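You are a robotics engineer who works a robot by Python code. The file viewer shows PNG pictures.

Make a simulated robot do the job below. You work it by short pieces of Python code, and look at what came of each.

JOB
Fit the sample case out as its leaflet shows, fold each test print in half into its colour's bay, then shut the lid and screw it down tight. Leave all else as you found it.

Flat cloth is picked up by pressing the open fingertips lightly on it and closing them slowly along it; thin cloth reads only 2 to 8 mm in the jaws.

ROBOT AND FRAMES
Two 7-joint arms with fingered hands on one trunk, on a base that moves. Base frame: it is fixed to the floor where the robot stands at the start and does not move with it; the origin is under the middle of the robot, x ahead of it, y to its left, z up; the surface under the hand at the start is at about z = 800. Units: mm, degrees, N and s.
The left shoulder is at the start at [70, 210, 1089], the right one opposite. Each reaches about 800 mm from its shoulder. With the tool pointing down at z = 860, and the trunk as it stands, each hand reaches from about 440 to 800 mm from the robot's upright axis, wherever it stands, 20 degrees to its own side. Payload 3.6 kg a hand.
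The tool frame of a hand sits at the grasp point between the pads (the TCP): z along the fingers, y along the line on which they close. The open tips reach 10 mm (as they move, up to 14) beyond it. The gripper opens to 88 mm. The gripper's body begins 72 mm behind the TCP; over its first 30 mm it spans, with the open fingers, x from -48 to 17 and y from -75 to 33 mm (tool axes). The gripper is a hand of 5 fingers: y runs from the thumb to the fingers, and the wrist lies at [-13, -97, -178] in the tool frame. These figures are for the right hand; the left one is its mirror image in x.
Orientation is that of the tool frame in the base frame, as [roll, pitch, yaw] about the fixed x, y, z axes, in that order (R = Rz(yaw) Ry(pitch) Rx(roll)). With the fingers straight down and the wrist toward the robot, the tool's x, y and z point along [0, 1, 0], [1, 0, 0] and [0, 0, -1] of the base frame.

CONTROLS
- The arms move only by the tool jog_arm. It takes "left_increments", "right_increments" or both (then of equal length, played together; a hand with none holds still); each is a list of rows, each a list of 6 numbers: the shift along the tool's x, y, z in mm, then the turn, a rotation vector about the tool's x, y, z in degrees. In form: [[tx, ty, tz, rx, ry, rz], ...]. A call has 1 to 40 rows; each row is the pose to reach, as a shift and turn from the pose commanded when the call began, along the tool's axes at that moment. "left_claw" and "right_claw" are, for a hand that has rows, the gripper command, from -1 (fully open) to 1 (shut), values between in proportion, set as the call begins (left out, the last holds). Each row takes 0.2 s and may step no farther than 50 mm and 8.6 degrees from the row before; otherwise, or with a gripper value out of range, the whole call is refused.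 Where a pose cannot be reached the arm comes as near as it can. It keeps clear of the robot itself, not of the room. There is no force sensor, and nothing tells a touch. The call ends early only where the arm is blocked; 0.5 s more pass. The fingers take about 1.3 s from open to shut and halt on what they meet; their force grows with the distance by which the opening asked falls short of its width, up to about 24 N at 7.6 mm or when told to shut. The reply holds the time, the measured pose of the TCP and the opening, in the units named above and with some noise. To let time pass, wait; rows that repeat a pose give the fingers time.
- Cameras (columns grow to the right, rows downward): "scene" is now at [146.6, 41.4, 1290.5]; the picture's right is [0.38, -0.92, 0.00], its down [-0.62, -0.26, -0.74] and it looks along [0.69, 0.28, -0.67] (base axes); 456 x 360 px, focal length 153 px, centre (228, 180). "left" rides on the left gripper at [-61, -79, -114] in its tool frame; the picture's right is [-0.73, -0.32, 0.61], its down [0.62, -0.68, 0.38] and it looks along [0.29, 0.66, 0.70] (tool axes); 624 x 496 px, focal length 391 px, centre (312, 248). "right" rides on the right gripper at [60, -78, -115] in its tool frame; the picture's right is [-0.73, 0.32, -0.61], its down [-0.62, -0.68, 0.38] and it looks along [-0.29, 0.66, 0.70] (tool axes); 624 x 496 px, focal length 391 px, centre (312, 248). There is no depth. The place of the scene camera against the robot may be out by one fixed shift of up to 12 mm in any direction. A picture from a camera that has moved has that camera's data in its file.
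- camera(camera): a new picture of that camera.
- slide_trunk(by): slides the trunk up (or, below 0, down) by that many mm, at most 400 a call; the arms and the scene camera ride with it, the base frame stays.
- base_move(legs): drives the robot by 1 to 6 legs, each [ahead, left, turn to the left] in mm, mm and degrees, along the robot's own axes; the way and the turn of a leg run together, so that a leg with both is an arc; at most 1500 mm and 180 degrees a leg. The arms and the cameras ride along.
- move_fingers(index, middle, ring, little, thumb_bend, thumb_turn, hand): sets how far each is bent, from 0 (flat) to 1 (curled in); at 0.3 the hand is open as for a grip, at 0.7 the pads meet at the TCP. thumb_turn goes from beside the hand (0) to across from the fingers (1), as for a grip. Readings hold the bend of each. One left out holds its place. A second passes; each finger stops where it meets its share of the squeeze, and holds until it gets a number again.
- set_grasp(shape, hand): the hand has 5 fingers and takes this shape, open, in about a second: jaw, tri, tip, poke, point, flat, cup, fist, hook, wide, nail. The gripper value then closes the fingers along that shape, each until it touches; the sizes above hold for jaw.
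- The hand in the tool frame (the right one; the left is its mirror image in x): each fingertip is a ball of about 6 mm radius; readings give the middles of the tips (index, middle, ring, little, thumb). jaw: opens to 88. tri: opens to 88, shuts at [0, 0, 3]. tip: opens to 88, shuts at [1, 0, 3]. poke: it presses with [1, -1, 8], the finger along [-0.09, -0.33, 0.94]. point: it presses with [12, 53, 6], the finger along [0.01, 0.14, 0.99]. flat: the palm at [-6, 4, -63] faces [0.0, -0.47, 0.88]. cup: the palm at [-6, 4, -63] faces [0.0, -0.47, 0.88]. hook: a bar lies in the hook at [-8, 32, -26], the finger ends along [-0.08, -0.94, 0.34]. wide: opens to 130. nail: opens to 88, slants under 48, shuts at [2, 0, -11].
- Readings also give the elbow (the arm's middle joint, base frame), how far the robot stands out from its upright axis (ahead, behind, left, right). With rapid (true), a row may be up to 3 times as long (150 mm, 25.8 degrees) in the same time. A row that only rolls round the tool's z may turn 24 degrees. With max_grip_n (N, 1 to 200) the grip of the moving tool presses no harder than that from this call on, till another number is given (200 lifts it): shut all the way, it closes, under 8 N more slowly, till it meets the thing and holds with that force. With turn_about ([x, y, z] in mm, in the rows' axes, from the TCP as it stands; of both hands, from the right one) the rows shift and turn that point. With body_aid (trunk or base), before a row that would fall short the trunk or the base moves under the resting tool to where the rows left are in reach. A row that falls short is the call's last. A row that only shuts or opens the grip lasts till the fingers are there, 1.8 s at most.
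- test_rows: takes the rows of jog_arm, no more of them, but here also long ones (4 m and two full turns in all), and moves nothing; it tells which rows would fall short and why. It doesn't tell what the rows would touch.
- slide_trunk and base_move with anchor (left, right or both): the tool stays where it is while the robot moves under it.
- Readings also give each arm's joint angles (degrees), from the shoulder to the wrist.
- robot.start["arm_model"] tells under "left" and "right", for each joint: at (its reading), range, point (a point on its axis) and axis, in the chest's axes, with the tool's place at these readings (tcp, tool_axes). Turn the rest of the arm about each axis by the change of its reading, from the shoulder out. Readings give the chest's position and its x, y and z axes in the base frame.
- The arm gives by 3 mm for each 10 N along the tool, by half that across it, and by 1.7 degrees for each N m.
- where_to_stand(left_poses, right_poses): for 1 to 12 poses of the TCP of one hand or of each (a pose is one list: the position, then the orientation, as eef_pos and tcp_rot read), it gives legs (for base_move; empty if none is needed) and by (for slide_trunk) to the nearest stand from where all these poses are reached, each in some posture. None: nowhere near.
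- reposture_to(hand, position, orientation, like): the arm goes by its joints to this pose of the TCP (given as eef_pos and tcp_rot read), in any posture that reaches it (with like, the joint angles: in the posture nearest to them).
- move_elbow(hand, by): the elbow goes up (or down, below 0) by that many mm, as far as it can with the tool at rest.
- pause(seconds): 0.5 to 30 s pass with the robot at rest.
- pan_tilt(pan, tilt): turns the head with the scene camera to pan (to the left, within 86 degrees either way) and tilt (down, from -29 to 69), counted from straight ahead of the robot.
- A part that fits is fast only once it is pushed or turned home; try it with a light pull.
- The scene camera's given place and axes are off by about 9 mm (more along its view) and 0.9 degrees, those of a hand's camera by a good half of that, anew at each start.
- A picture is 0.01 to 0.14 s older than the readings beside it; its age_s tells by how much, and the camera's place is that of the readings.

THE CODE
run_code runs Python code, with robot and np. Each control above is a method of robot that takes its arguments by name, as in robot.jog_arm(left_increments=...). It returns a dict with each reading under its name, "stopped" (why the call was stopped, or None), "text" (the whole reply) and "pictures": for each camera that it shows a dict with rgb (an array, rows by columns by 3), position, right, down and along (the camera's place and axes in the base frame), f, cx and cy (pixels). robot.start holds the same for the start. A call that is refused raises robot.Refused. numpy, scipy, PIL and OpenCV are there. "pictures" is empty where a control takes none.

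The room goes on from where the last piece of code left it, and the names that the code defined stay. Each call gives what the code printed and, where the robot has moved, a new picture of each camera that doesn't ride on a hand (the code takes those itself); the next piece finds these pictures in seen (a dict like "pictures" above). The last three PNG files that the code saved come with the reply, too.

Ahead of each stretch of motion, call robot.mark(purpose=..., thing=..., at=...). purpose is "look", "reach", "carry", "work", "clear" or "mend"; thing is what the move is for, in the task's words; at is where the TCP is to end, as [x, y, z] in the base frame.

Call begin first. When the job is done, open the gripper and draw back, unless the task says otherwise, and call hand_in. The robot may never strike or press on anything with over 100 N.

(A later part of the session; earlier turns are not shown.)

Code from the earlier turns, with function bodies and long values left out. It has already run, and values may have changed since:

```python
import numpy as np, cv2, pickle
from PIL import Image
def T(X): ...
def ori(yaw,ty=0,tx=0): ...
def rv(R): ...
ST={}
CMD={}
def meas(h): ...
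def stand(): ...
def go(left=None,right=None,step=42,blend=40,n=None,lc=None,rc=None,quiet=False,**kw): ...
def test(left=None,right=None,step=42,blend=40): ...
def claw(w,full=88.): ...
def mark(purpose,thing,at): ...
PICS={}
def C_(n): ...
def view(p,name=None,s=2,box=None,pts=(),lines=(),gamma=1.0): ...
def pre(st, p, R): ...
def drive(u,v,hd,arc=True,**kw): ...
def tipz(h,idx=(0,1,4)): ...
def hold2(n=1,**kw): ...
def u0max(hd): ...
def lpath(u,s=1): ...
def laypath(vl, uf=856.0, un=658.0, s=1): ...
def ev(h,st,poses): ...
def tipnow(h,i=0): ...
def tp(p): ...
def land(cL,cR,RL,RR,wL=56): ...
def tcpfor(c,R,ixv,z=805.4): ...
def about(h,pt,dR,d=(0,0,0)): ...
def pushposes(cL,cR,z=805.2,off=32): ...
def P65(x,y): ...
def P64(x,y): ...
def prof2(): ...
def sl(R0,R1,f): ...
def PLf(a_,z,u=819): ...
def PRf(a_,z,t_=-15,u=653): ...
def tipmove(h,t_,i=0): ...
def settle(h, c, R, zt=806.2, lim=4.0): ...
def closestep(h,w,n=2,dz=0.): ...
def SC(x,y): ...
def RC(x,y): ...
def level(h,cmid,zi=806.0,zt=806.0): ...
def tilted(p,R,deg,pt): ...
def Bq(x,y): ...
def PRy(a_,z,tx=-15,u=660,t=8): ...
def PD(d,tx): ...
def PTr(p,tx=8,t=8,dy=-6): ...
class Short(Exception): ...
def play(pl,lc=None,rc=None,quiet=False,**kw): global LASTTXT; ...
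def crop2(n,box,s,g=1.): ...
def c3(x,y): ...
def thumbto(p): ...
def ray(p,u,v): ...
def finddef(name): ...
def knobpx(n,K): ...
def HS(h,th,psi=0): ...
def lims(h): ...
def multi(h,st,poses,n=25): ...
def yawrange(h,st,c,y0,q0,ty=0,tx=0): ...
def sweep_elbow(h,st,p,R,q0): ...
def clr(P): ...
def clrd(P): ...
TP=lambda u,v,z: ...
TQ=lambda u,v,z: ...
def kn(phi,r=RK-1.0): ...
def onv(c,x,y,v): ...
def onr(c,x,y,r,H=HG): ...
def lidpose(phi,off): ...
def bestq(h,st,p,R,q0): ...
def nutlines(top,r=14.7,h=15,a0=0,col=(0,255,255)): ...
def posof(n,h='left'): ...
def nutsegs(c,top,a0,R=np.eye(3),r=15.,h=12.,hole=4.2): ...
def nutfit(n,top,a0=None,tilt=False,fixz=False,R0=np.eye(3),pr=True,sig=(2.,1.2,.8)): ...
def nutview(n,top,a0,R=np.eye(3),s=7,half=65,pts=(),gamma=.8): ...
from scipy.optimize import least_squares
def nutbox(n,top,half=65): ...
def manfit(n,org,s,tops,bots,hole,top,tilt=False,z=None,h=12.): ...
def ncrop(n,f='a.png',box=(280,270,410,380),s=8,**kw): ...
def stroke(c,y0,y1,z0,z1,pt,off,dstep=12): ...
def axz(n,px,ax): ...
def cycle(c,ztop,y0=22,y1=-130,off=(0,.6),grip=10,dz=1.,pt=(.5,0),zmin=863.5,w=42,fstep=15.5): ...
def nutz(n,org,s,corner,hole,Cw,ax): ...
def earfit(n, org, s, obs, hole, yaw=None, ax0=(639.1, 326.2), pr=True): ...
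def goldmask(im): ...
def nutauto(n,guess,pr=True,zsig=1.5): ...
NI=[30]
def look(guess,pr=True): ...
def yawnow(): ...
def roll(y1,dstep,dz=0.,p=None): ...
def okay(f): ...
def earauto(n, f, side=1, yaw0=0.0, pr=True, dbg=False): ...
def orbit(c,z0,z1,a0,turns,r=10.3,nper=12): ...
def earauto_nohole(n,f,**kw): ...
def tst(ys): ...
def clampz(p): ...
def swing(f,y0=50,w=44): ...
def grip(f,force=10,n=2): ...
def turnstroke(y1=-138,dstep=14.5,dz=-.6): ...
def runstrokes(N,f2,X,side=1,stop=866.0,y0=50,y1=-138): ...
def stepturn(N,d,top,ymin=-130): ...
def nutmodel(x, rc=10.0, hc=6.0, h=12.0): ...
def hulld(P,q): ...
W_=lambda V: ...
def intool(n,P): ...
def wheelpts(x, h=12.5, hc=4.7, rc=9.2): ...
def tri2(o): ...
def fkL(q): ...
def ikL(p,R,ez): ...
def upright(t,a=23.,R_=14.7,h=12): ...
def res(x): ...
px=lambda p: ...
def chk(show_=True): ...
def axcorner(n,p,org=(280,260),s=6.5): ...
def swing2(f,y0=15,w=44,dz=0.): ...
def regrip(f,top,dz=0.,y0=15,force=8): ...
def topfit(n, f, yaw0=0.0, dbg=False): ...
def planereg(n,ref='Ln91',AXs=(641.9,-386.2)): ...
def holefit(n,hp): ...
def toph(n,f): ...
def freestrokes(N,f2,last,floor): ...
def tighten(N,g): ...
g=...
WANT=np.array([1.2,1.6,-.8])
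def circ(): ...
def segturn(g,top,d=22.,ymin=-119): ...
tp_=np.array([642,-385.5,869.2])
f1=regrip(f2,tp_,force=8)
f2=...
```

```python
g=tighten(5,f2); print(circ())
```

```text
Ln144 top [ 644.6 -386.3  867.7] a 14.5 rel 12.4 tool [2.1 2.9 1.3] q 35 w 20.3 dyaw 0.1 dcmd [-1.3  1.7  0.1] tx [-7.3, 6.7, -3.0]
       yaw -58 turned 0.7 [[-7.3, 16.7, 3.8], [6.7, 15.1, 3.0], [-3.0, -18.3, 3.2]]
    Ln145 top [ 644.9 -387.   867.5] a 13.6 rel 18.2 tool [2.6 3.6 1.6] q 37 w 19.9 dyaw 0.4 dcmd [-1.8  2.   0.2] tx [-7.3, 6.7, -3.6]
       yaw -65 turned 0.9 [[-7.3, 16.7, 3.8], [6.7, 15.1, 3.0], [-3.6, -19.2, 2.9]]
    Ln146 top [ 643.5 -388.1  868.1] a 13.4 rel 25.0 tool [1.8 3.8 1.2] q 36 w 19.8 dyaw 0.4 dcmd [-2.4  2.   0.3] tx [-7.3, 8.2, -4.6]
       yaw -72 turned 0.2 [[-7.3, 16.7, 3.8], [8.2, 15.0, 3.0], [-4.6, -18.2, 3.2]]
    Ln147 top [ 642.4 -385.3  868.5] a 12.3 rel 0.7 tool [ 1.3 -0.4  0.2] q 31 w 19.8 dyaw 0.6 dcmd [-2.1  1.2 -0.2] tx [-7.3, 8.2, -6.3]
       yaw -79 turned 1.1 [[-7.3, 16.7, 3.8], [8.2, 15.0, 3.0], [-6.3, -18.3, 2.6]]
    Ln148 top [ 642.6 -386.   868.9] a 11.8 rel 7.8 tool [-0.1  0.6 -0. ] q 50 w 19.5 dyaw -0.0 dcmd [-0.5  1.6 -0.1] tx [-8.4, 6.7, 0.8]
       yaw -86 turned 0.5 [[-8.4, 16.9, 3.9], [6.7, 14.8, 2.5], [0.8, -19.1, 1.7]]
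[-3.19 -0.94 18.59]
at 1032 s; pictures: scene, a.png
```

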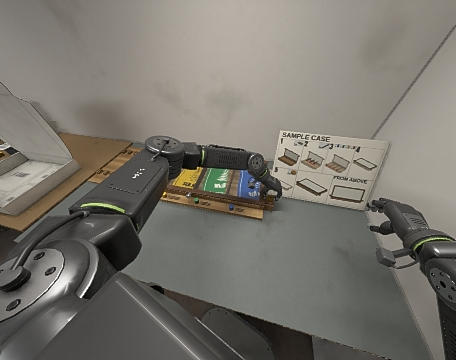

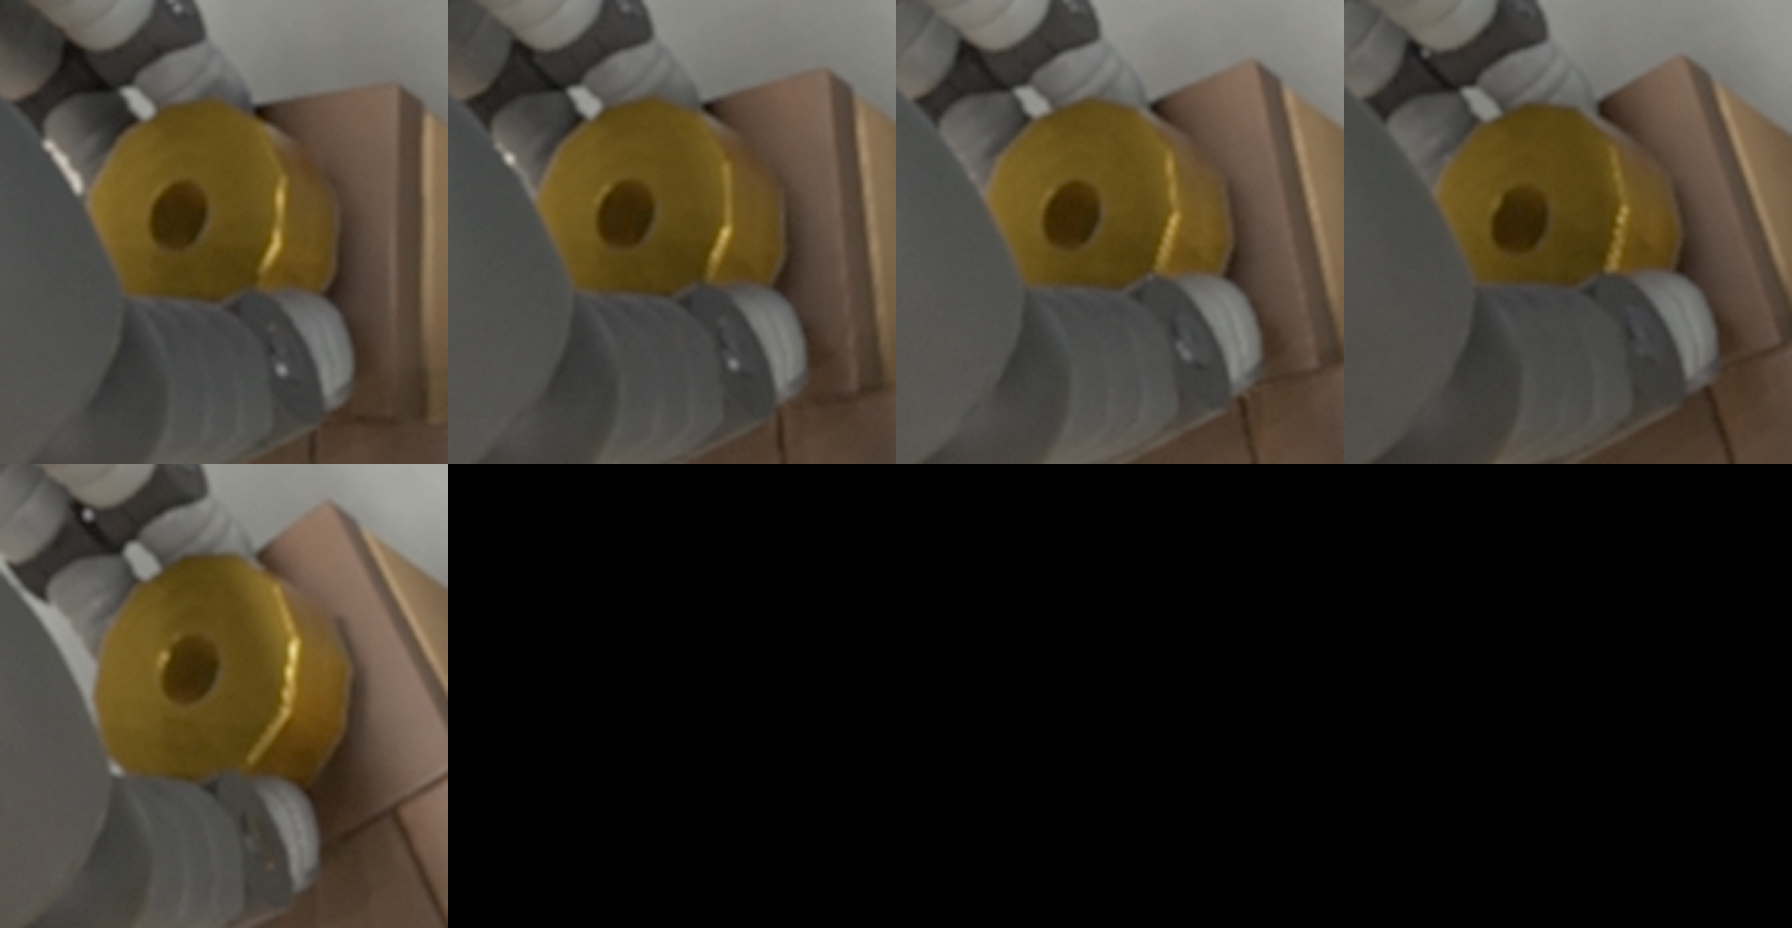

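```python
p,R=CMD['left']
play({'left':[(p,R)]*2},lc=1,max_grip_n=15,quiet=True); g=look(tp_); print(circ(),ST['left_fingertips'])
if okay(g) and circ()[2]<19.8: g=tighten(4,g); print(circ())
```

```text
Ln149 top [ 642.6 -385.8  869. ] a 12.7 rel 8.7 tool [-0.4  0.5 -0.2] q 52 w 19.3 dyaw -0.0 dcmd [-0.2  1.7 -0.1] tx [-8.4, 7.0, 0.9]
[-3.65 -0.72 18.25] [[-8.4, 16.9, 3.9], [7.0, 14.1, 2.8], [22.1, -4.1, -55.7], [30.3, -3.7, -59.2], [0.9, -18.4, 1.7]]
    Ln150 top [ 642.3 -385.6  869.3] a 11.4 rel 14.0 tool [-1.7  0.   1.2] q 54 w 18.9 dyaw 0.4 dcmd [1.1 1.1 1.6] tx [-8.4, 7.0, -0.5]
       yaw -93 turned 1.2 [[-8.4, 16.9, 3.9], [7.0, 14.1, 2.8], [-0.5, -17.4, 1.8]]
    Ln151 top [ 643.9 -385.5  869. ] a 10.6 rel 19.8 tool [0.1 0.1 1.5] q 53 w 18.8 dyaw 0.8 dcmd [1.2 1.2 1.6] tx [-9.3, 7.7, -2.3]
       yaw -100 turned 0.8 [[-9.3, 16.3, 4.3], [7.7, 13.6, 2.8], [-2.3, -17.1, 2.2]]
    Ln152 top [ 641.5 -386.4  869.3] a 8.6 rel 25.3 tool [-0.6  1.  -0.5] q 42 w 18.8 dyaw 0.3 dcmd [-0.2  0.8 -0.1] tx [-8.7, 6.8, -2.3]
       yaw -107 turned 2.1 [[-8.7, 15.4, 3.9], [6.8, 16.3, 3.0], [-2.3, -17.1, 2.2]]
    Ln153 top [ 641.4 -387.5  869.1] a 9.0 rel 2.4 tool [ 0.3  2.  -0.8] q 40 w 19.3 dyaw 0.6 dcmd [-0.4  0.8 -0.6] tx [-8.7, 6.8, -2.3]
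       yaw -114 turned -0.4 [[-8.7, 15.4, 3.9], [6.8, 16.3, 3.0], [-2.3, -17.1, 2.2]]
[-0.04  0.22 17.47]
at 1036 s; pictures: scene, a.png
```

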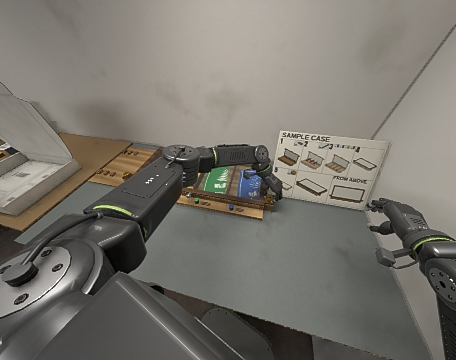

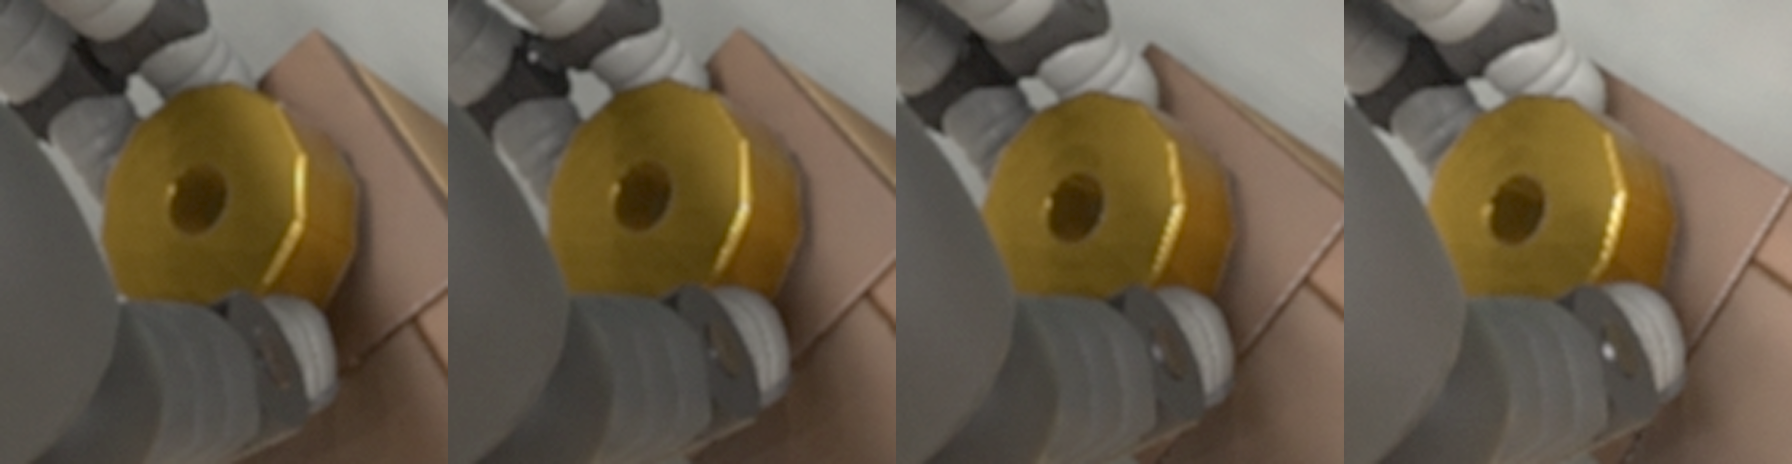

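```python
p,R=CMD['left']; mark('clear','second brass nut',p+[0,0,30])
play({'left':[(p,R),(p,R),(p+[0,0,5],R),(p+[0,0,15],R)]},lc=claw(56),quiet=True)
g=look(tp_); toph(g['n'],g)
view(C_(g['n']),'a.png',s=8,box=(305,275,445,425),gamma=.5)
view(C_(g['n']),'b.png',s=1.6,gamma=.8)
```

```text
Ln154 top [ 641.9 -387.1  869.1] a 8.4 rel 2.2 tool [ 1.6  3.4 16.2] q 55 w 55.7 dyaw 0.2 dcmd [-0.5  3.1  1.3] tx [-6.8, 6.8, -0.2]
Ln154 shift [-0.5 -0.1  0.8  0.1] top over ear 15.66 r 3.94 lat 0.11
at 1039 s; pictures: scene, a.png, b.png
```

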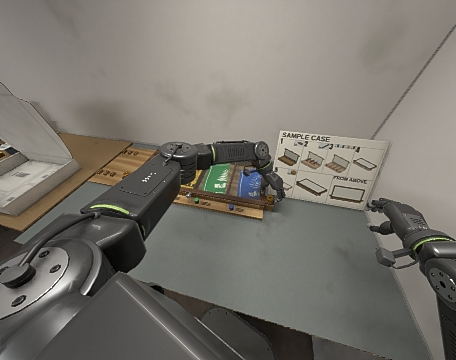

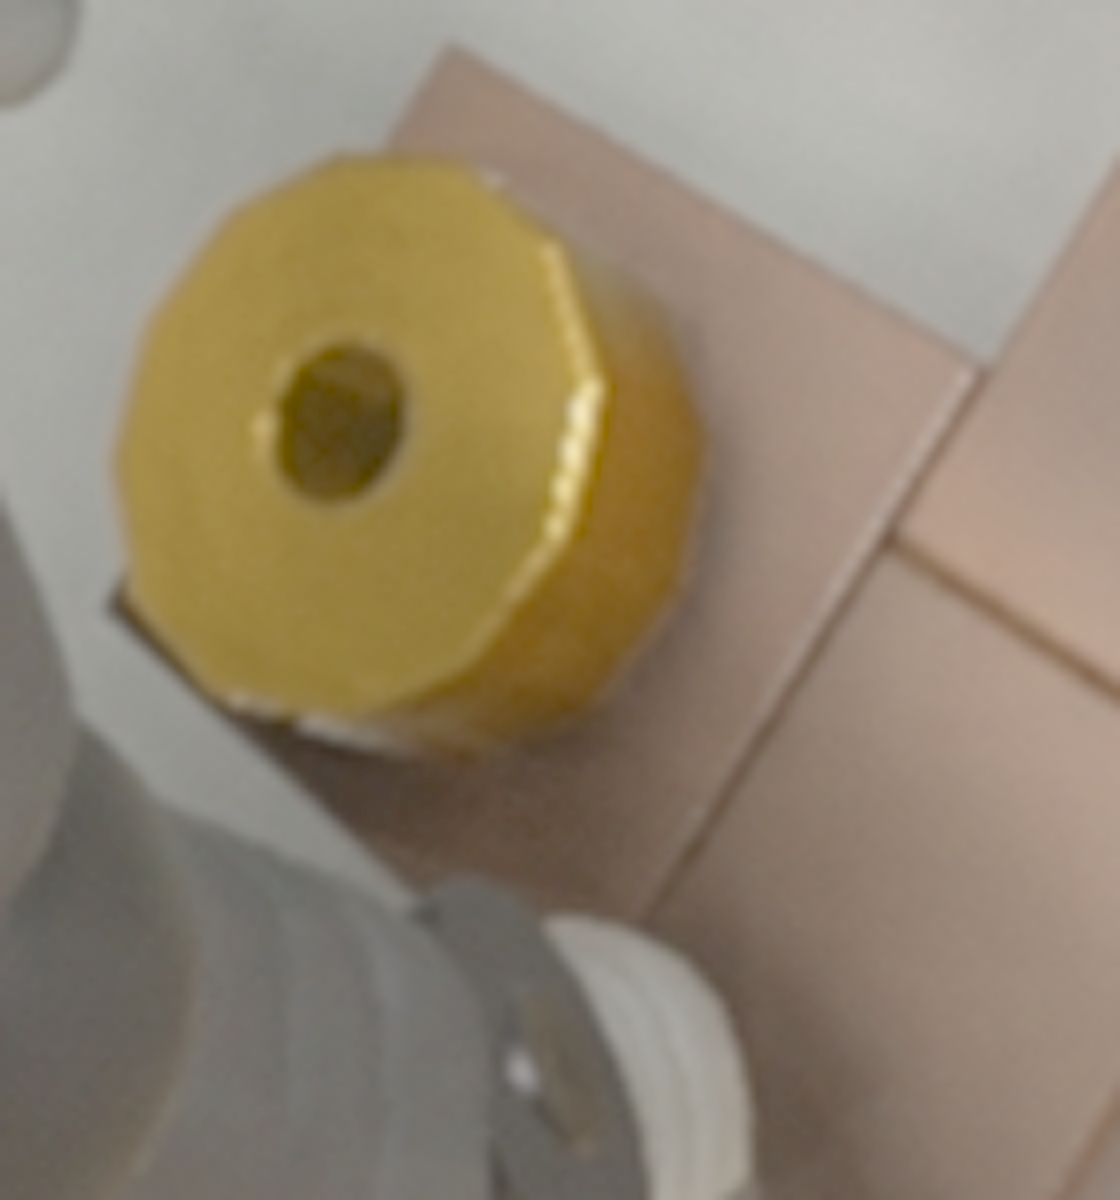

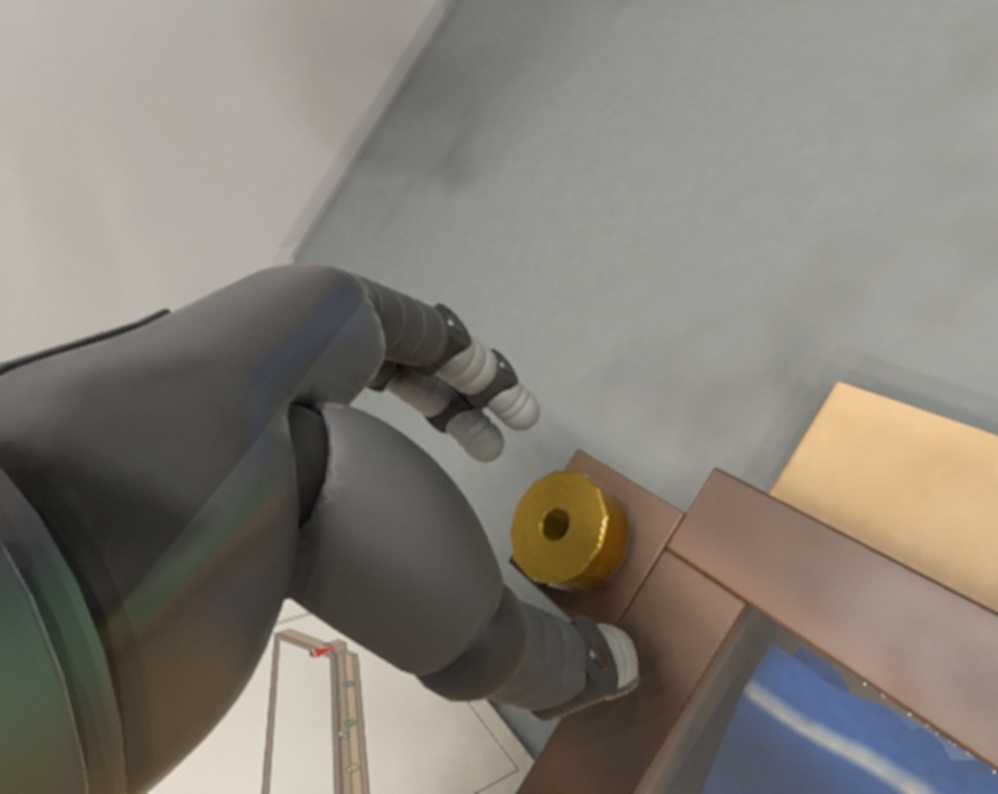

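```python
x=earfit('Ln154',np.array([305,275]),8,[((-20,-20,853),(452,40)),((-20,20,853),(983,370)),((20,-20,853),(103,605))],(340,422),ax0=(641,-385))
ims=[]
for n,(x_,y_) in (('Ln63',(355,331)),('Ln154',(347,328))):
    im=C_(n)['rgb'][y_-18:y_+18,x_-18:x_+18].astype(float); l=im[...,:2].mean(2); lo=np.percentile(l,1); hi=np.percentile(l,30)
    ims.append(np.array(Image.fromarray((np.clip((im-lo*.6)/(hi-lo*.6),0,1)*255).astype(np.uint8)).resize((720,720),Image.BICUBIC)))
Image.fromarray(np.hstack(ims)).save('a.png')
print(stand() if callable(stand) else stand)
for n in ('Ln7','Ln41','Ln55','Ln63'):
    st=PICS[n]['st']; print(n,st.get('robot x, y, heading'),np.round(T(st['chest position']),0),st['left_joint angles'],np.round(T(st['right_eef_pos']),0))
```

```text
Ln154 axis [ 641.5 -386. ] dz 1.4 yaw 0.3 top 869.55 rms 0.17
[  56.76 -315.71  -16.6  1199.4 ]
Ln7 [-82.0, 222.7, 17.6] [  60.  228. 1200.] [89.4, 47.7, -117.1, 106.8, 42.3, -73.6, 112.0] [ 507.  -73. 1033.]
Ln41 [-82.1, 222.7, 17.6] [  60.  227. 1200.] [85.3, 35.2, -117.4, 50.8, 142.6, -80.2, -120.4] [ 505.  -73. 1034.]
Ln55 [-82.0, 222.7, 17.6] [  58.  228. 1201.] [86.5, 45.4, -114.5, 104.3, 44.1, -79.5, 119.3] [ 505.  -73. 1034.]
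Ln63 [-82.1, 222.6, 17.6] [  59.  228. 1201.] [96.1, 59.8, -124.4, 105.0, 56.2, -29.5, 44.9] [ 507.  -73. 1034.]
at 1039 s; pictures: a.png
```

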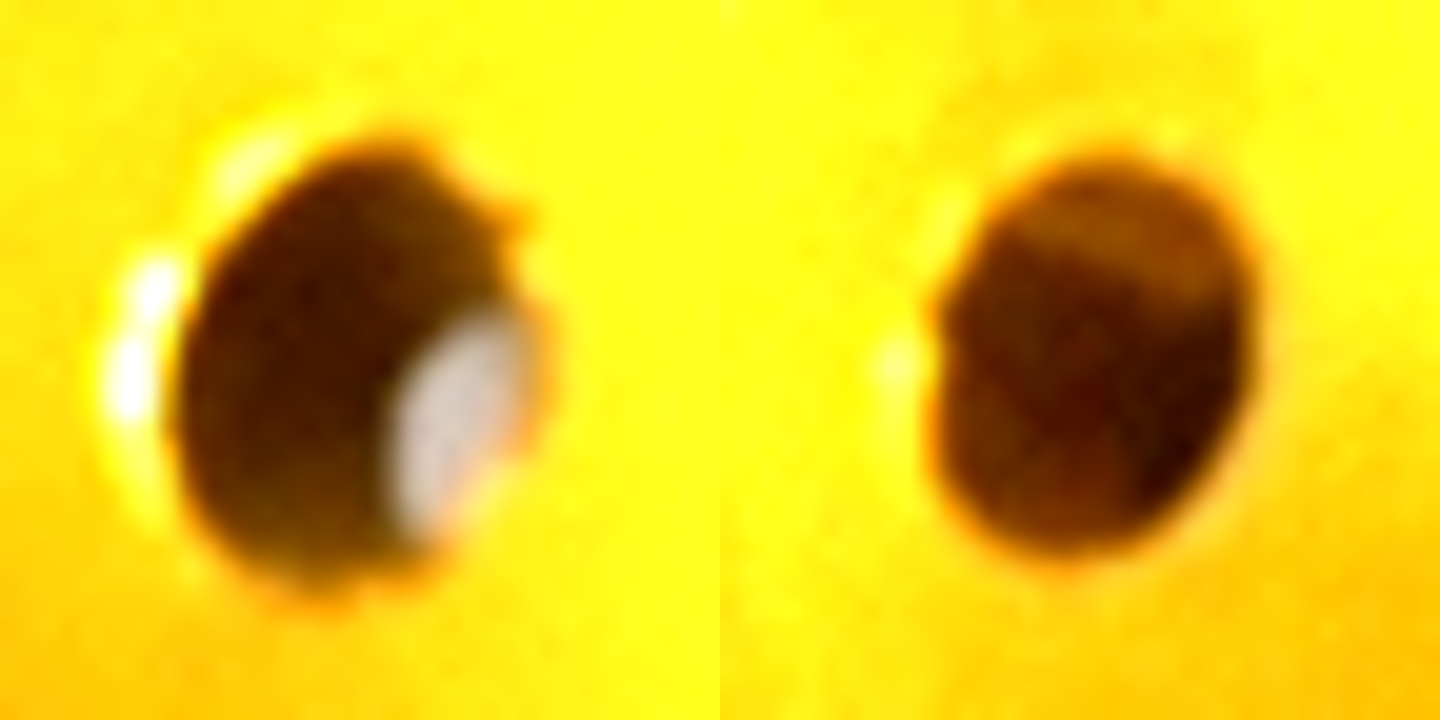

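```python
stLn=(57.,228.,-16.4); aL=np.array([634.,325.,0])
pp,RR=pre(stLn,np.r_[aL[:2],920.],ori(5)); print(pp)
p,R=CMD['left']
W=[(p+[0,10,30],ori(-108)),((p+pp)/2*[1,1,0]+[0,0,925],ori(-55)),(pp,RR)]
test(left=W)
mark('reach','first brass nut, make sure it is tight',[634,325,868.5])
go(left=W,step=40,blend=25,lc=claw(44),quiet=True); print(ST['left_joint angles'],T(ST['left_elbow']),ST['stands out'])
```

```text
[ 634.09 -220.73  920.  ]
every row is in reach
left fingertips at the last pose, as now bent (base frame): [[678.0, 188.0, 917.0], [668.0, 199.0, 917.0], [629.0, 185.0, 966.0], [622.0, 193.0, 973.0], [620.0, 151.0, 917.0]]
[91.8, 57.1, -111.6, 114.2, 43.0, -68.8, 93.6] [ 433.45   46.58 1193.4 ] [579.0, 267.0, 526.0, 424.0]
at 1043 s; pictures: scene
```

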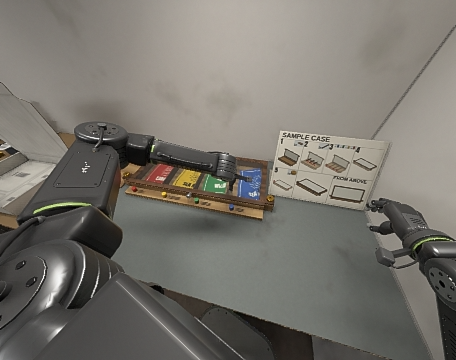

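```python
drive(*stLn)
print(meas('left')[0],CMD['left'][0],ST['left_joint angles'])
f=look(np.array([634,325,870.]))
view(C_('Ln%d'%NI[0]),'a.png',s=1.6,gamma=.8)
```

```text
stand [  59.12  224.28  -16.7  1200.4 ]
[635.44 322.26 920.4 ] [636.33 320.69 920.09] [91.9, 57.0, -111.6, 114.1, 43.1, -68.9, 93.5]
    Ln155 top [634.2 326.  869.5] a 4.9 rel 0.1 tool [ 3.8 -0.9 50.9] q 54 w 43.1 dyaw -0.1 dcmd [-0.9  1.6  0.3] tx [-6.7, 6.9, -0.3]
at 1046 s; pictures: scene, a.png
```

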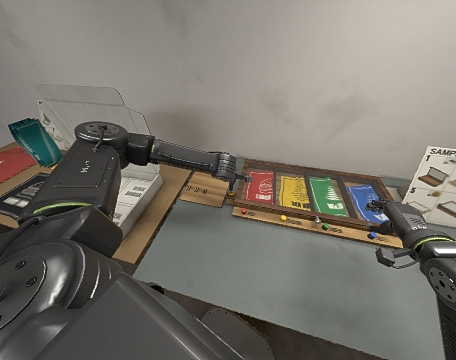

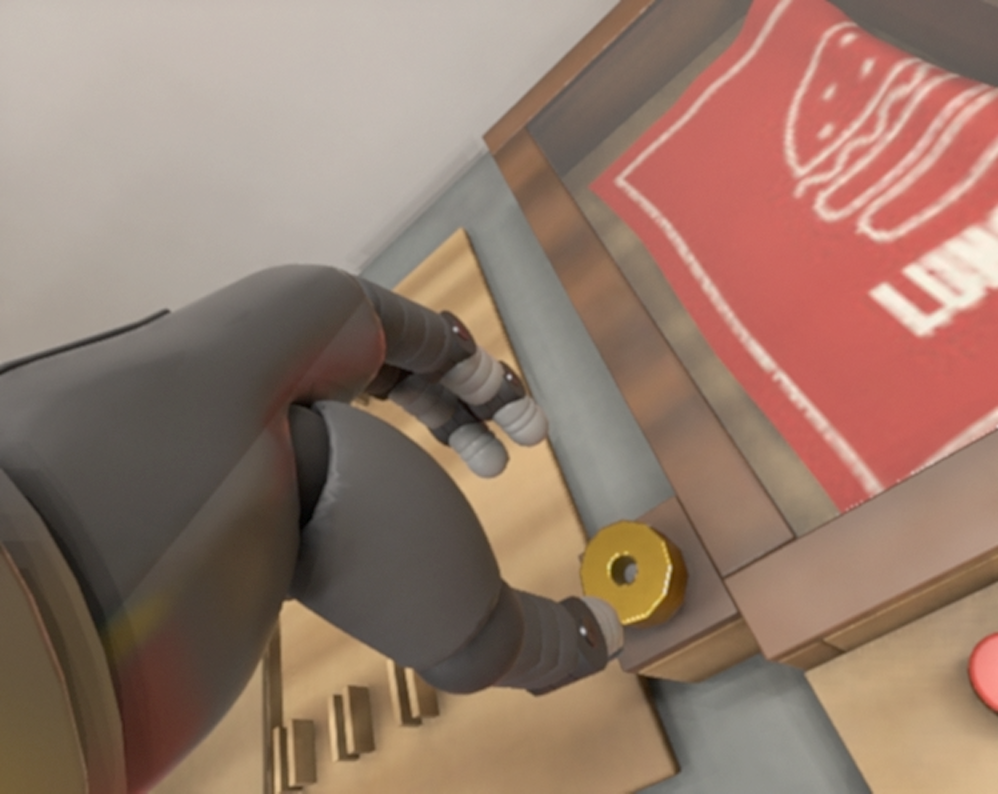

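```python
p,R=CMD['left']; nc=p+R@np.r_[f['tool'][:2],0]; R15=ori(15); p1=nc-R15@np.r_[WANT[:2],0]; ZMIN=868.8
go(left=[(np.r_[p1[:2],890],R15),(np.r_[p1[:2],869.5],R15)],step=14,blend=8,quiet=True)
tp_=np.array([634.3,325.5,869.7]); f0=look(tp_); print(ST['left_joint angles'],CMD['left'][0])
assert np.abs(f0['tool'][:2]-WANT[:2]).max()<5
grip(f0,force=8,n=5); f1=look(tp_); print(circ(),ST['left_fingertips'],CMD['left'][0],meas('left')[0])
ncrop(f1['n'],f='a.png',box=(275,255,445,415),s=6)
```

```text
Ln156 top [635.5 326.9 870.5] a 5.4 rel 20.3 tool [ 1.2  1.7 -2. ] q 58 w 43.1 dyaw 0.1 dcmd [ 0.3  2.4 -1. ] tx [-6.7, 6.9, -0.3]
[84.2, 52.2, -111.5, 109.4, 38.0, -72.6, 106.2] [633.89 322.85 869.5 ]
    Ln157 top [634.6 325.1 869.9] a 6.2 rel 21.0 tool [-0.8  1.6  0.1] q 52 w 22.2 dyaw 0.2 dcmd [-1.1  2.5  0. ] tx [-8.0, 7.4, 0.3]
[-1.07 -0.06 18.6 ] [[-8.0, 17.2, 2.8], [7.4, 16.5, 3.3], [21.5, -5.4, -53.3], [30.7, -3.9, -59.2], [0.3, -18.6, 1.5]] [633.94 322.9  869.97] [632.88 325.44 870.  ]
at 1051 s; pictures: scene, a.png
```

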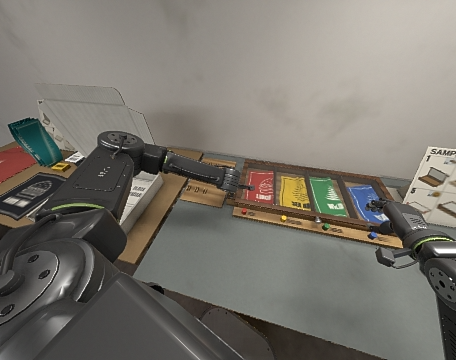

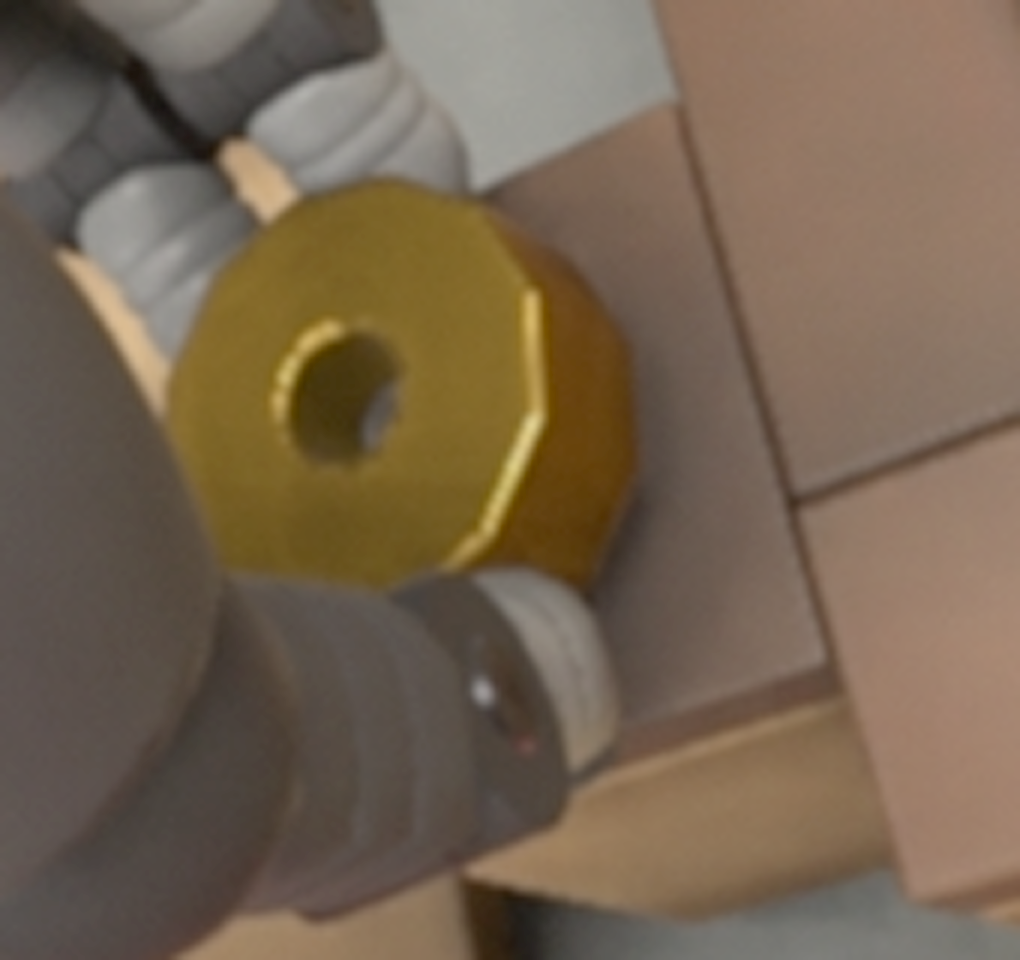

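```python
mark('work','first brass nut, tighten',[634,325,869.5])
f2,why=segturn(f1,tp_)
```

```text
Ln158 top [636.4 326.7 869.6] a 11.8 rel 18.9 tool [2.2 3.3 0.2] q 52 w 22.5 dyaw -0.1 dcmd [-1.2  2.4 -0.2] tx [-8.0, 7.4, -0.6]
       yaw -7 slip -2.2 circ [-1.1  0.3 18.3] [[-8.0, 17.2, 2.8], [7.4, 16.5, 3.3], [-0.6, -18.0, 2.1]]
    Ln159 top [637.  324.3 869.2] a 24.8 rel 23.8 tool [-0.9  3.9  1.3] q 48 w 23.5 dyaw 0.0 dcmd [-0.3  4.3  0.4] tx [-6.6, 8.5, -0.7]
       yaw -29 slip 4.9 circ [-0.1  0.  18.1] [[-6.6, 16.9, 3.5], [8.5, 15.9, 2.3], [-0.7, -18.0, 1.9]]
    Ln160 top [636.3 324.3 869.7] a 1.2 rel 22.3 tool [ 0.2  2.1 -0.2] q 48 w 23.9 dyaw -0.1 dcmd [ 0.4  3.5 -0.5] tx [-6.6, 8.5, 0.1]
       yaw -51 slip -1.5 circ [ 0.3 -0.6 18.8] [[-6.6, 16.9, 3.5], [8.5, 16.3, 1.9], [0.1, -19.4, 2.3]]
    Ln161 top [636.4 323.8 869.2] a 7.7 rel 20.6 tool [1.2 2.2 0.6] q 48 w 23.5 dyaw 0.1 dcmd [ 0.2  3.5 -0.2] tx [-7.9, 7.6, -0.5]
       yaw -73 slip -1.7 circ [-1.4 -0.  17.9] [[-7.9, 16.7, 3.1], [7.6, 15.5, 3.1], [-0.5, -17.9, 2.0]]
    Ln162 top [636.5 323.6 868.9] a 15.0 rel 20.1 tool [2.1 1.6 1.1] q 46 w 23.7 dyaw -0.1 dcmd [0.1 3.4 0. ] tx [-7.9, 7.6, -0.5]
       yaw -95 slip -0.5 circ [-1.4 -0.  17.9] [[-7.9, 16.7, 3.1], [7.6, 15.5, 3.1], [-0.5, -17.9, 2.0]]
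    Ln163 top [635.1 325.  870.6] a 22.8 rel 19.7 tool [-0.6 -1.8 -1.8] q 40 w 23.7 dyaw 0.1 dcmd [ 0.2  1.  -1.2] tx [-7.9, 7.6, -0.5]
       yaw -117 slip -0.4 circ [-1.4 -0.  17.9] [[-7.9, 16.7, 3.1], [7.6, 15.5, 3.1], [-0.5, -17.9, 2.0]]
end
at 1056 s; pictures: scene, a.png
```

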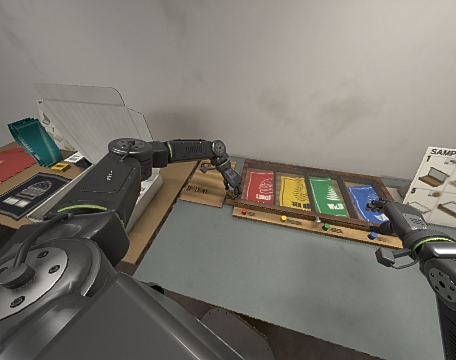

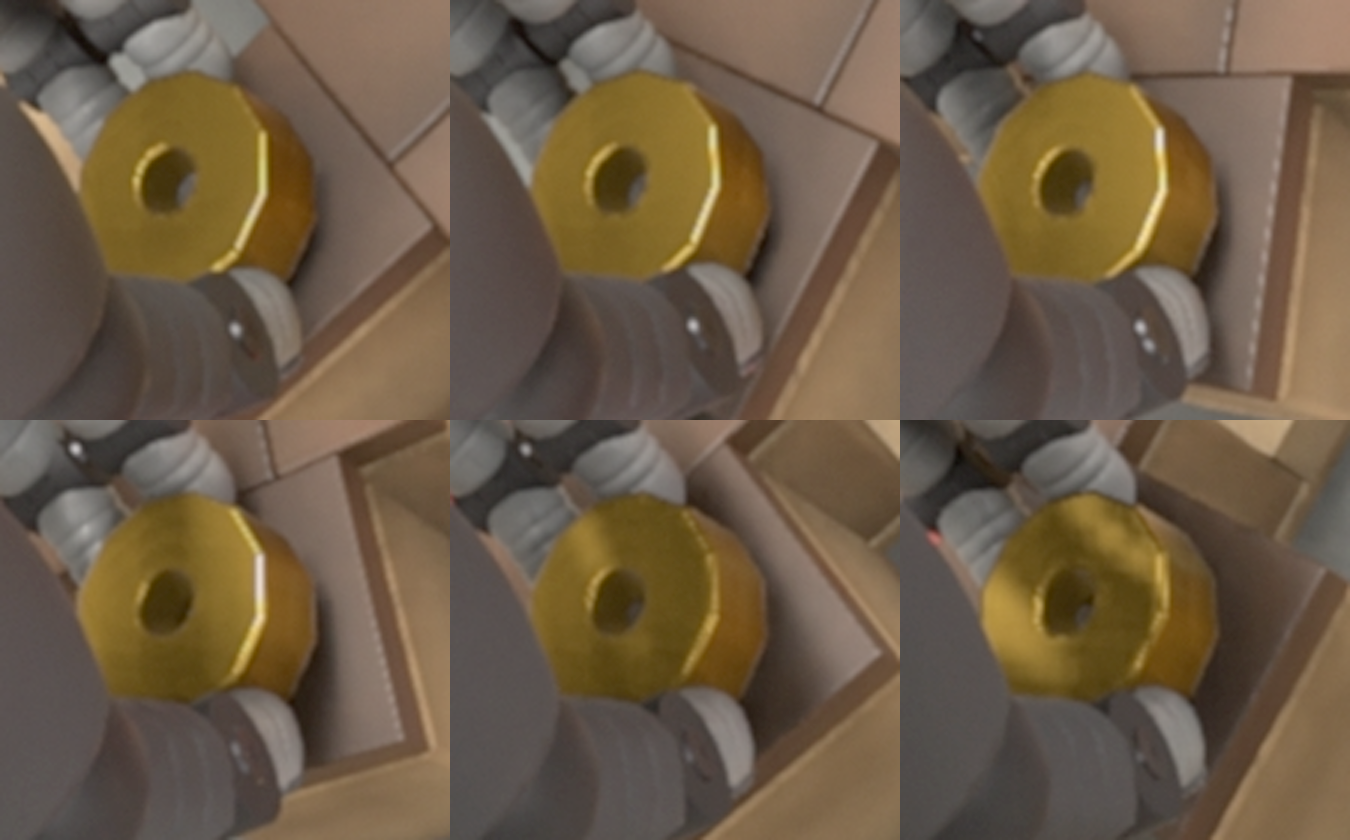

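```python
tp_=np.array([635.5,325,869.3]); ZMIN=868.8
f1=regrip(f2,tp_,force=8); print(circ(),ST['left_fingertips'],CMD['left'][0])
if circ()[2]<19.8:
    f2,why=segturn(f1,tp_)
```

```text
Ln164 top [633.3 326.2 869.7] a 20.8 rel 5.8 tool [-3.   0.6  1.3] q 68 w 44.4 dyaw 0.0 dcmd [-2.7  4.3  0.4] tx [-7.9, 7.5, 0.0]
    Ln165 top [634.3 326.2 869.8] a 22.1 rel 7.0 tool [2.3 1.5 0. ] q 43 w 23.4 dyaw 0.1 dcmd [-1.2  1.9  0.1] tx [-6.8, 7.1, -0.6]
[-0.24 -0.13 19.47] [[-6.8, 18.2, 4.2], [7.1, 17.9, 4.0], [20.7, -6.2, -46.3], [30.0, -6.7, -52.5], [-0.6, -19.6, 3.0]] [634.65 321.71 869.66]
    Ln166 top [635.9 326.4 868.7] a 10.4 rel 17.1 tool [3.5 1.9 0.7] q 46 w 22.6 dyaw 0.3 dcmd [-1.   1.2 -0.3] tx [-8.2, 7.8, -1.9]
       yaw -7 slip 10.1 circ [ 0.1 -1.1 18.4] [[-8.2, 15.4, 2.9], [7.8, 15.7, 2.7], [-1.9, -19.4, 2.5]]
resists
at 1061 s; pictures: scene, a.png
```

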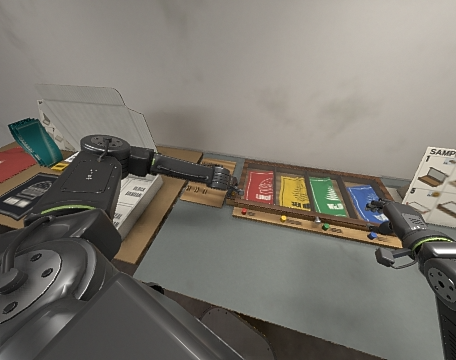

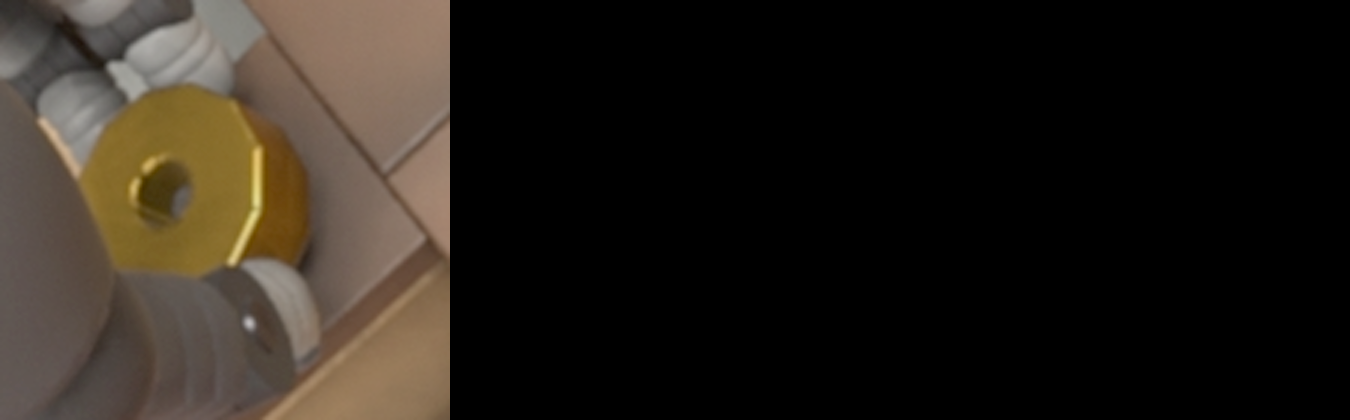

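```python
g=tighten(4,f2); print(circ())
```

```text
Ln167 top [636.4 325.8 868.8] a 2.4 rel 16.2 tool [3.1 2.2 0.5] q 47 w 22.0 dyaw 0.2 dcmd [-1.1  1.1 -0.4] tx [-8.2, 7.9, -1.4]
       yaw -14 turned 8.0 [[-8.2, 15.4, 2.9], [7.9, 15.9, 3.1], [-1.4, -19.3, 2.0]]
    Ln168 top [636.4 325.6 869.1] a 27.0 rel 17.8 tool [3.3 1.9 0.3] q 46 w 22.0 dyaw 0.2 dcmd [-1.3  0.7 -0.3] tx [-8.2, 7.9, -1.4]
       yaw -21 turned 5.4 [[-8.2, 15.4, 2.9], [7.9, 15.9, 3.1], [-1.4, -19.3, 2.0]]
    Ln169 top [636.8 324.  868.7] a 17.6 rel 15.5 tool [1.5 2.7 0.8] q 40 w 22.0 dyaw 0.1 dcmd [-1.3  1.2 -0.2] tx [-8.2, 6.8, -1.4]
       yaw -28 turned 9.4 [[-8.2, 15.4, 2.9], [6.8, 17.2, 1.7], [-1.4, -19.3, 2.0]]
    Ln170 top [636.3 324.4 868.4] a 9.5 rel 14.0 tool [2.  1.7 0.9] q 41 w 22.6 dyaw 0.4 dcmd [-1.4  1.1 -0.4] tx [-8.2, 6.2, 0.1]
       yaw -35 turned 8.1 [[-8.2, 15.4, 2.9], [6.2, 16.5, 2.7], [0.1, -19.2, 1.8]]
[ 0.28 -0.86 18.34]
at 1065 s; pictures: scene, a.png
```

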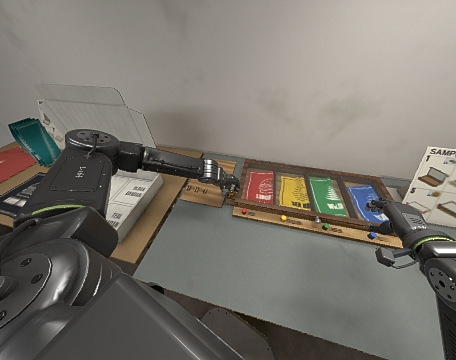

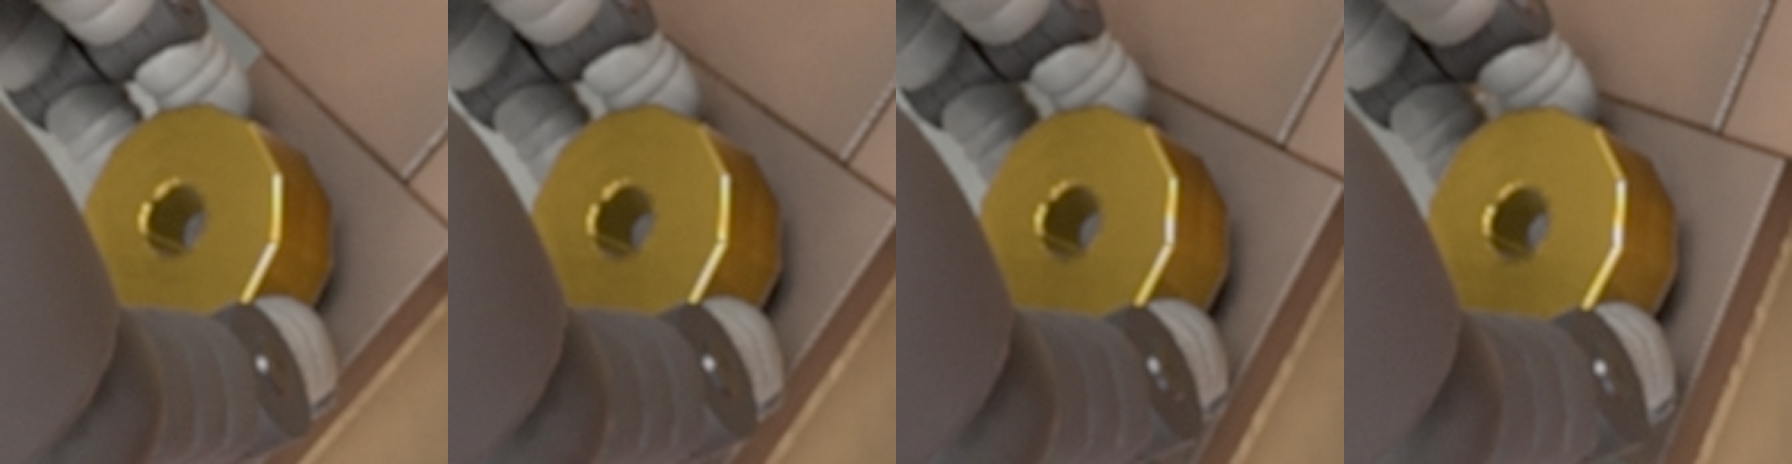

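```python
f2,why=segturn(g,tp_,d=21.)
```

```text
Ln171 top [636.7 323.2 868.7] a 21.5 rel 17.4 tool [2.  2.7 0.4] q 47 w 22.4 dyaw 0.1 dcmd [-1.7  1.5 -0.6] tx [-8.2, 7.0, 0.1]
       yaw -56 slip 3.3 circ [ 0.5 -0.5 18.7] [[-8.2, 16.1, 3.1], [7.0, 17.1, 3.7], [0.1, -19.2, 1.8]]
    Ln172 top [635.7 321.7 868.5] a 1.8 rel 19.0 tool [1.9 3.1 2. ] q 49 w 22.5 dyaw -0.2 dcmd [-2.4  1.6  0.8] tx [-8.2, 7.0, -0.6]
       yaw -77 slip 1.6 circ [ 0.5  0.3 18. ] [[-8.2, 16.1, 3.1], [7.0, 17.1, 3.7], [-0.6, -17.7, 2.1]]
    Ln173 top [636.1 322.8 868.7] a 11.1 rel 19.1 tool [3.2 1.3 1.8] q 43 w 22.5 dyaw -0.0 dcmd [-2.7  2.   0.8] tx [-8.2, 7.0, -0.6]
       yaw -98 slip 0.1 circ [ 0.   0.4 18.1] [[-8.2, 16.5, 3.9], [7.0, 17.1, 3.7], [-0.6, -17.7, 2.1]]
end
at 1068 s; pictures: scene, a.png
```

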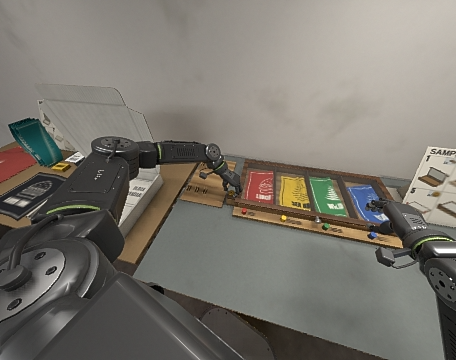

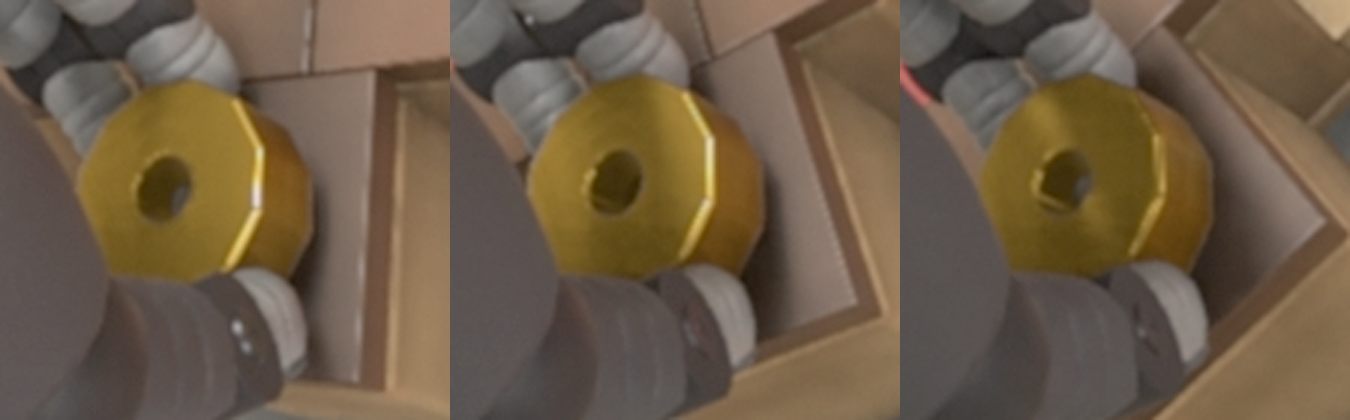

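```python
f2,why=segturn(f2,tp_,d=20.)
def regrip(f,top,dz=0.,y0=15,force=8):
    swing2(f,y0,dz=dz); f0=look(top)
    assert f0 is not None and np.abs(f0['tool'][:2]-WANT[:2]).max()<6, f0
    grip(f0,force=force,n=6); f1=look(top); assert okay(f1), f1
    return f1
if why=='end':
    tp_=np.array([635.5,325,868.9]); ZMIN=868.6
    f1=regrip(f2,tp_,force=8); print(circ(),ST['left_fingertips'],CMD['left'][0])
    if circ()[2]<19.8: f2,why=segturn(f1,tp_)
```

```text
Ln174 top [633.8 323.2 870.2] a 20.9 rel 18.7 tool [1.  1.  0.3] q 41 w 22.5 dyaw 0.2 dcmd [-2.7  2.2  0.8] tx [-8.2, 7.0, -0.6]
       yaw -118 slip -0.4 circ [ 0.   0.4 18.1] [[-8.2, 16.5, 3.9], [7.0, 17.1, 3.7], [-0.6, -17.7, 2.1]]
end
    Ln175 top [635.1 326.3 869.2] a 19.0 rel 3.9 tool [-0.1 -0.6  1.5] q 61 w 44.2 dyaw 0.1 dcmd [-0.6  3.7  1.6] tx [-7.0, 6.5, 0.1]
    Ln176 top [634.  325.8 868.8] a 21.1 rel 6.0 tool [ 2.4 -1.3  0.5] q 42 w 21.4 dyaw 0.1 dcmd [1.  2.2 0.8] tx [-8.0, 6.1, 0.3]
[-0.48 -1.54 18.17] [[-8.0, 15.0, 3.5], [6.1, 15.4, 3.1], [21.4, -5.7, -49.3], [30.3, -6.8, -53.9], [0.3, -19.7, 4.0]] [634.91 321.6  868.6 ]
    Ln177 top [634.8 325.1 869.2] a 2.3 rel 9.3 tool [ 1.4 -0.7 -0. ] q 43 w 21.4 dyaw 0.0 dcmd [0.8 1.9 0.6] tx [-7.0, 8.5, -1.5]
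       yaw -7 slip 3.3 circ [ 1.6 -1.1 18.2] [[-7.0, 14.9, 3.4], [8.5, 15.7, 3.0], [-1.5, -19.0, 2.8]]
    Ln178 top [636.4 325.8 866.4] a 11.1 rel 9.8 tool [2.9 1.7 3. ] q 45 w 21.6 dyaw 0.2 dcmd [-0.7  2.4  0.8] tx [-7.6, 8.5, -1.5]
       yaw -29 slip 0.6 circ [ 0.6 -0.8 18.3] [[-7.6, 15.6, 4.4], [8.5, 15.7, 3.0], [-1.5, -19.0, 2.8]]
    Ln179 top [637.4 324.8 867.8] a 23.5 rel 14.2 tool [3.3 2.2 1.5] q 46 w 21.3 dyaw 0.3 dcmd [-1.   2.5  0.7] tx [-8.3, 7.2, -1.5]
       yaw -51 slip 4.4 circ [-1.7 -0.6 18.4] [[-8.3, 16.6, 4.0], [7.2, 15.5, 3.3], [-1.5, -19.0, 2.8]]
    Ln180 top [635.6 322.9 869.3] a 16.8 rel 29.5 tool [-1.3  1.4 -0.1] q 58 w 20.4 dyaw 0.3 dcmd [1.6 2.5 0.6] tx [-8.3, 6.9, 3.1]
       yaw -73 slip 15.2 circ [-2.9 -0.9 18.3] [[-8.3, 16.6, 4.0], [6.9, 14.6, 2.9], [3.1, -18.2, 2.4]]
resists
at 1077 s; pictures: scene, a.png
```

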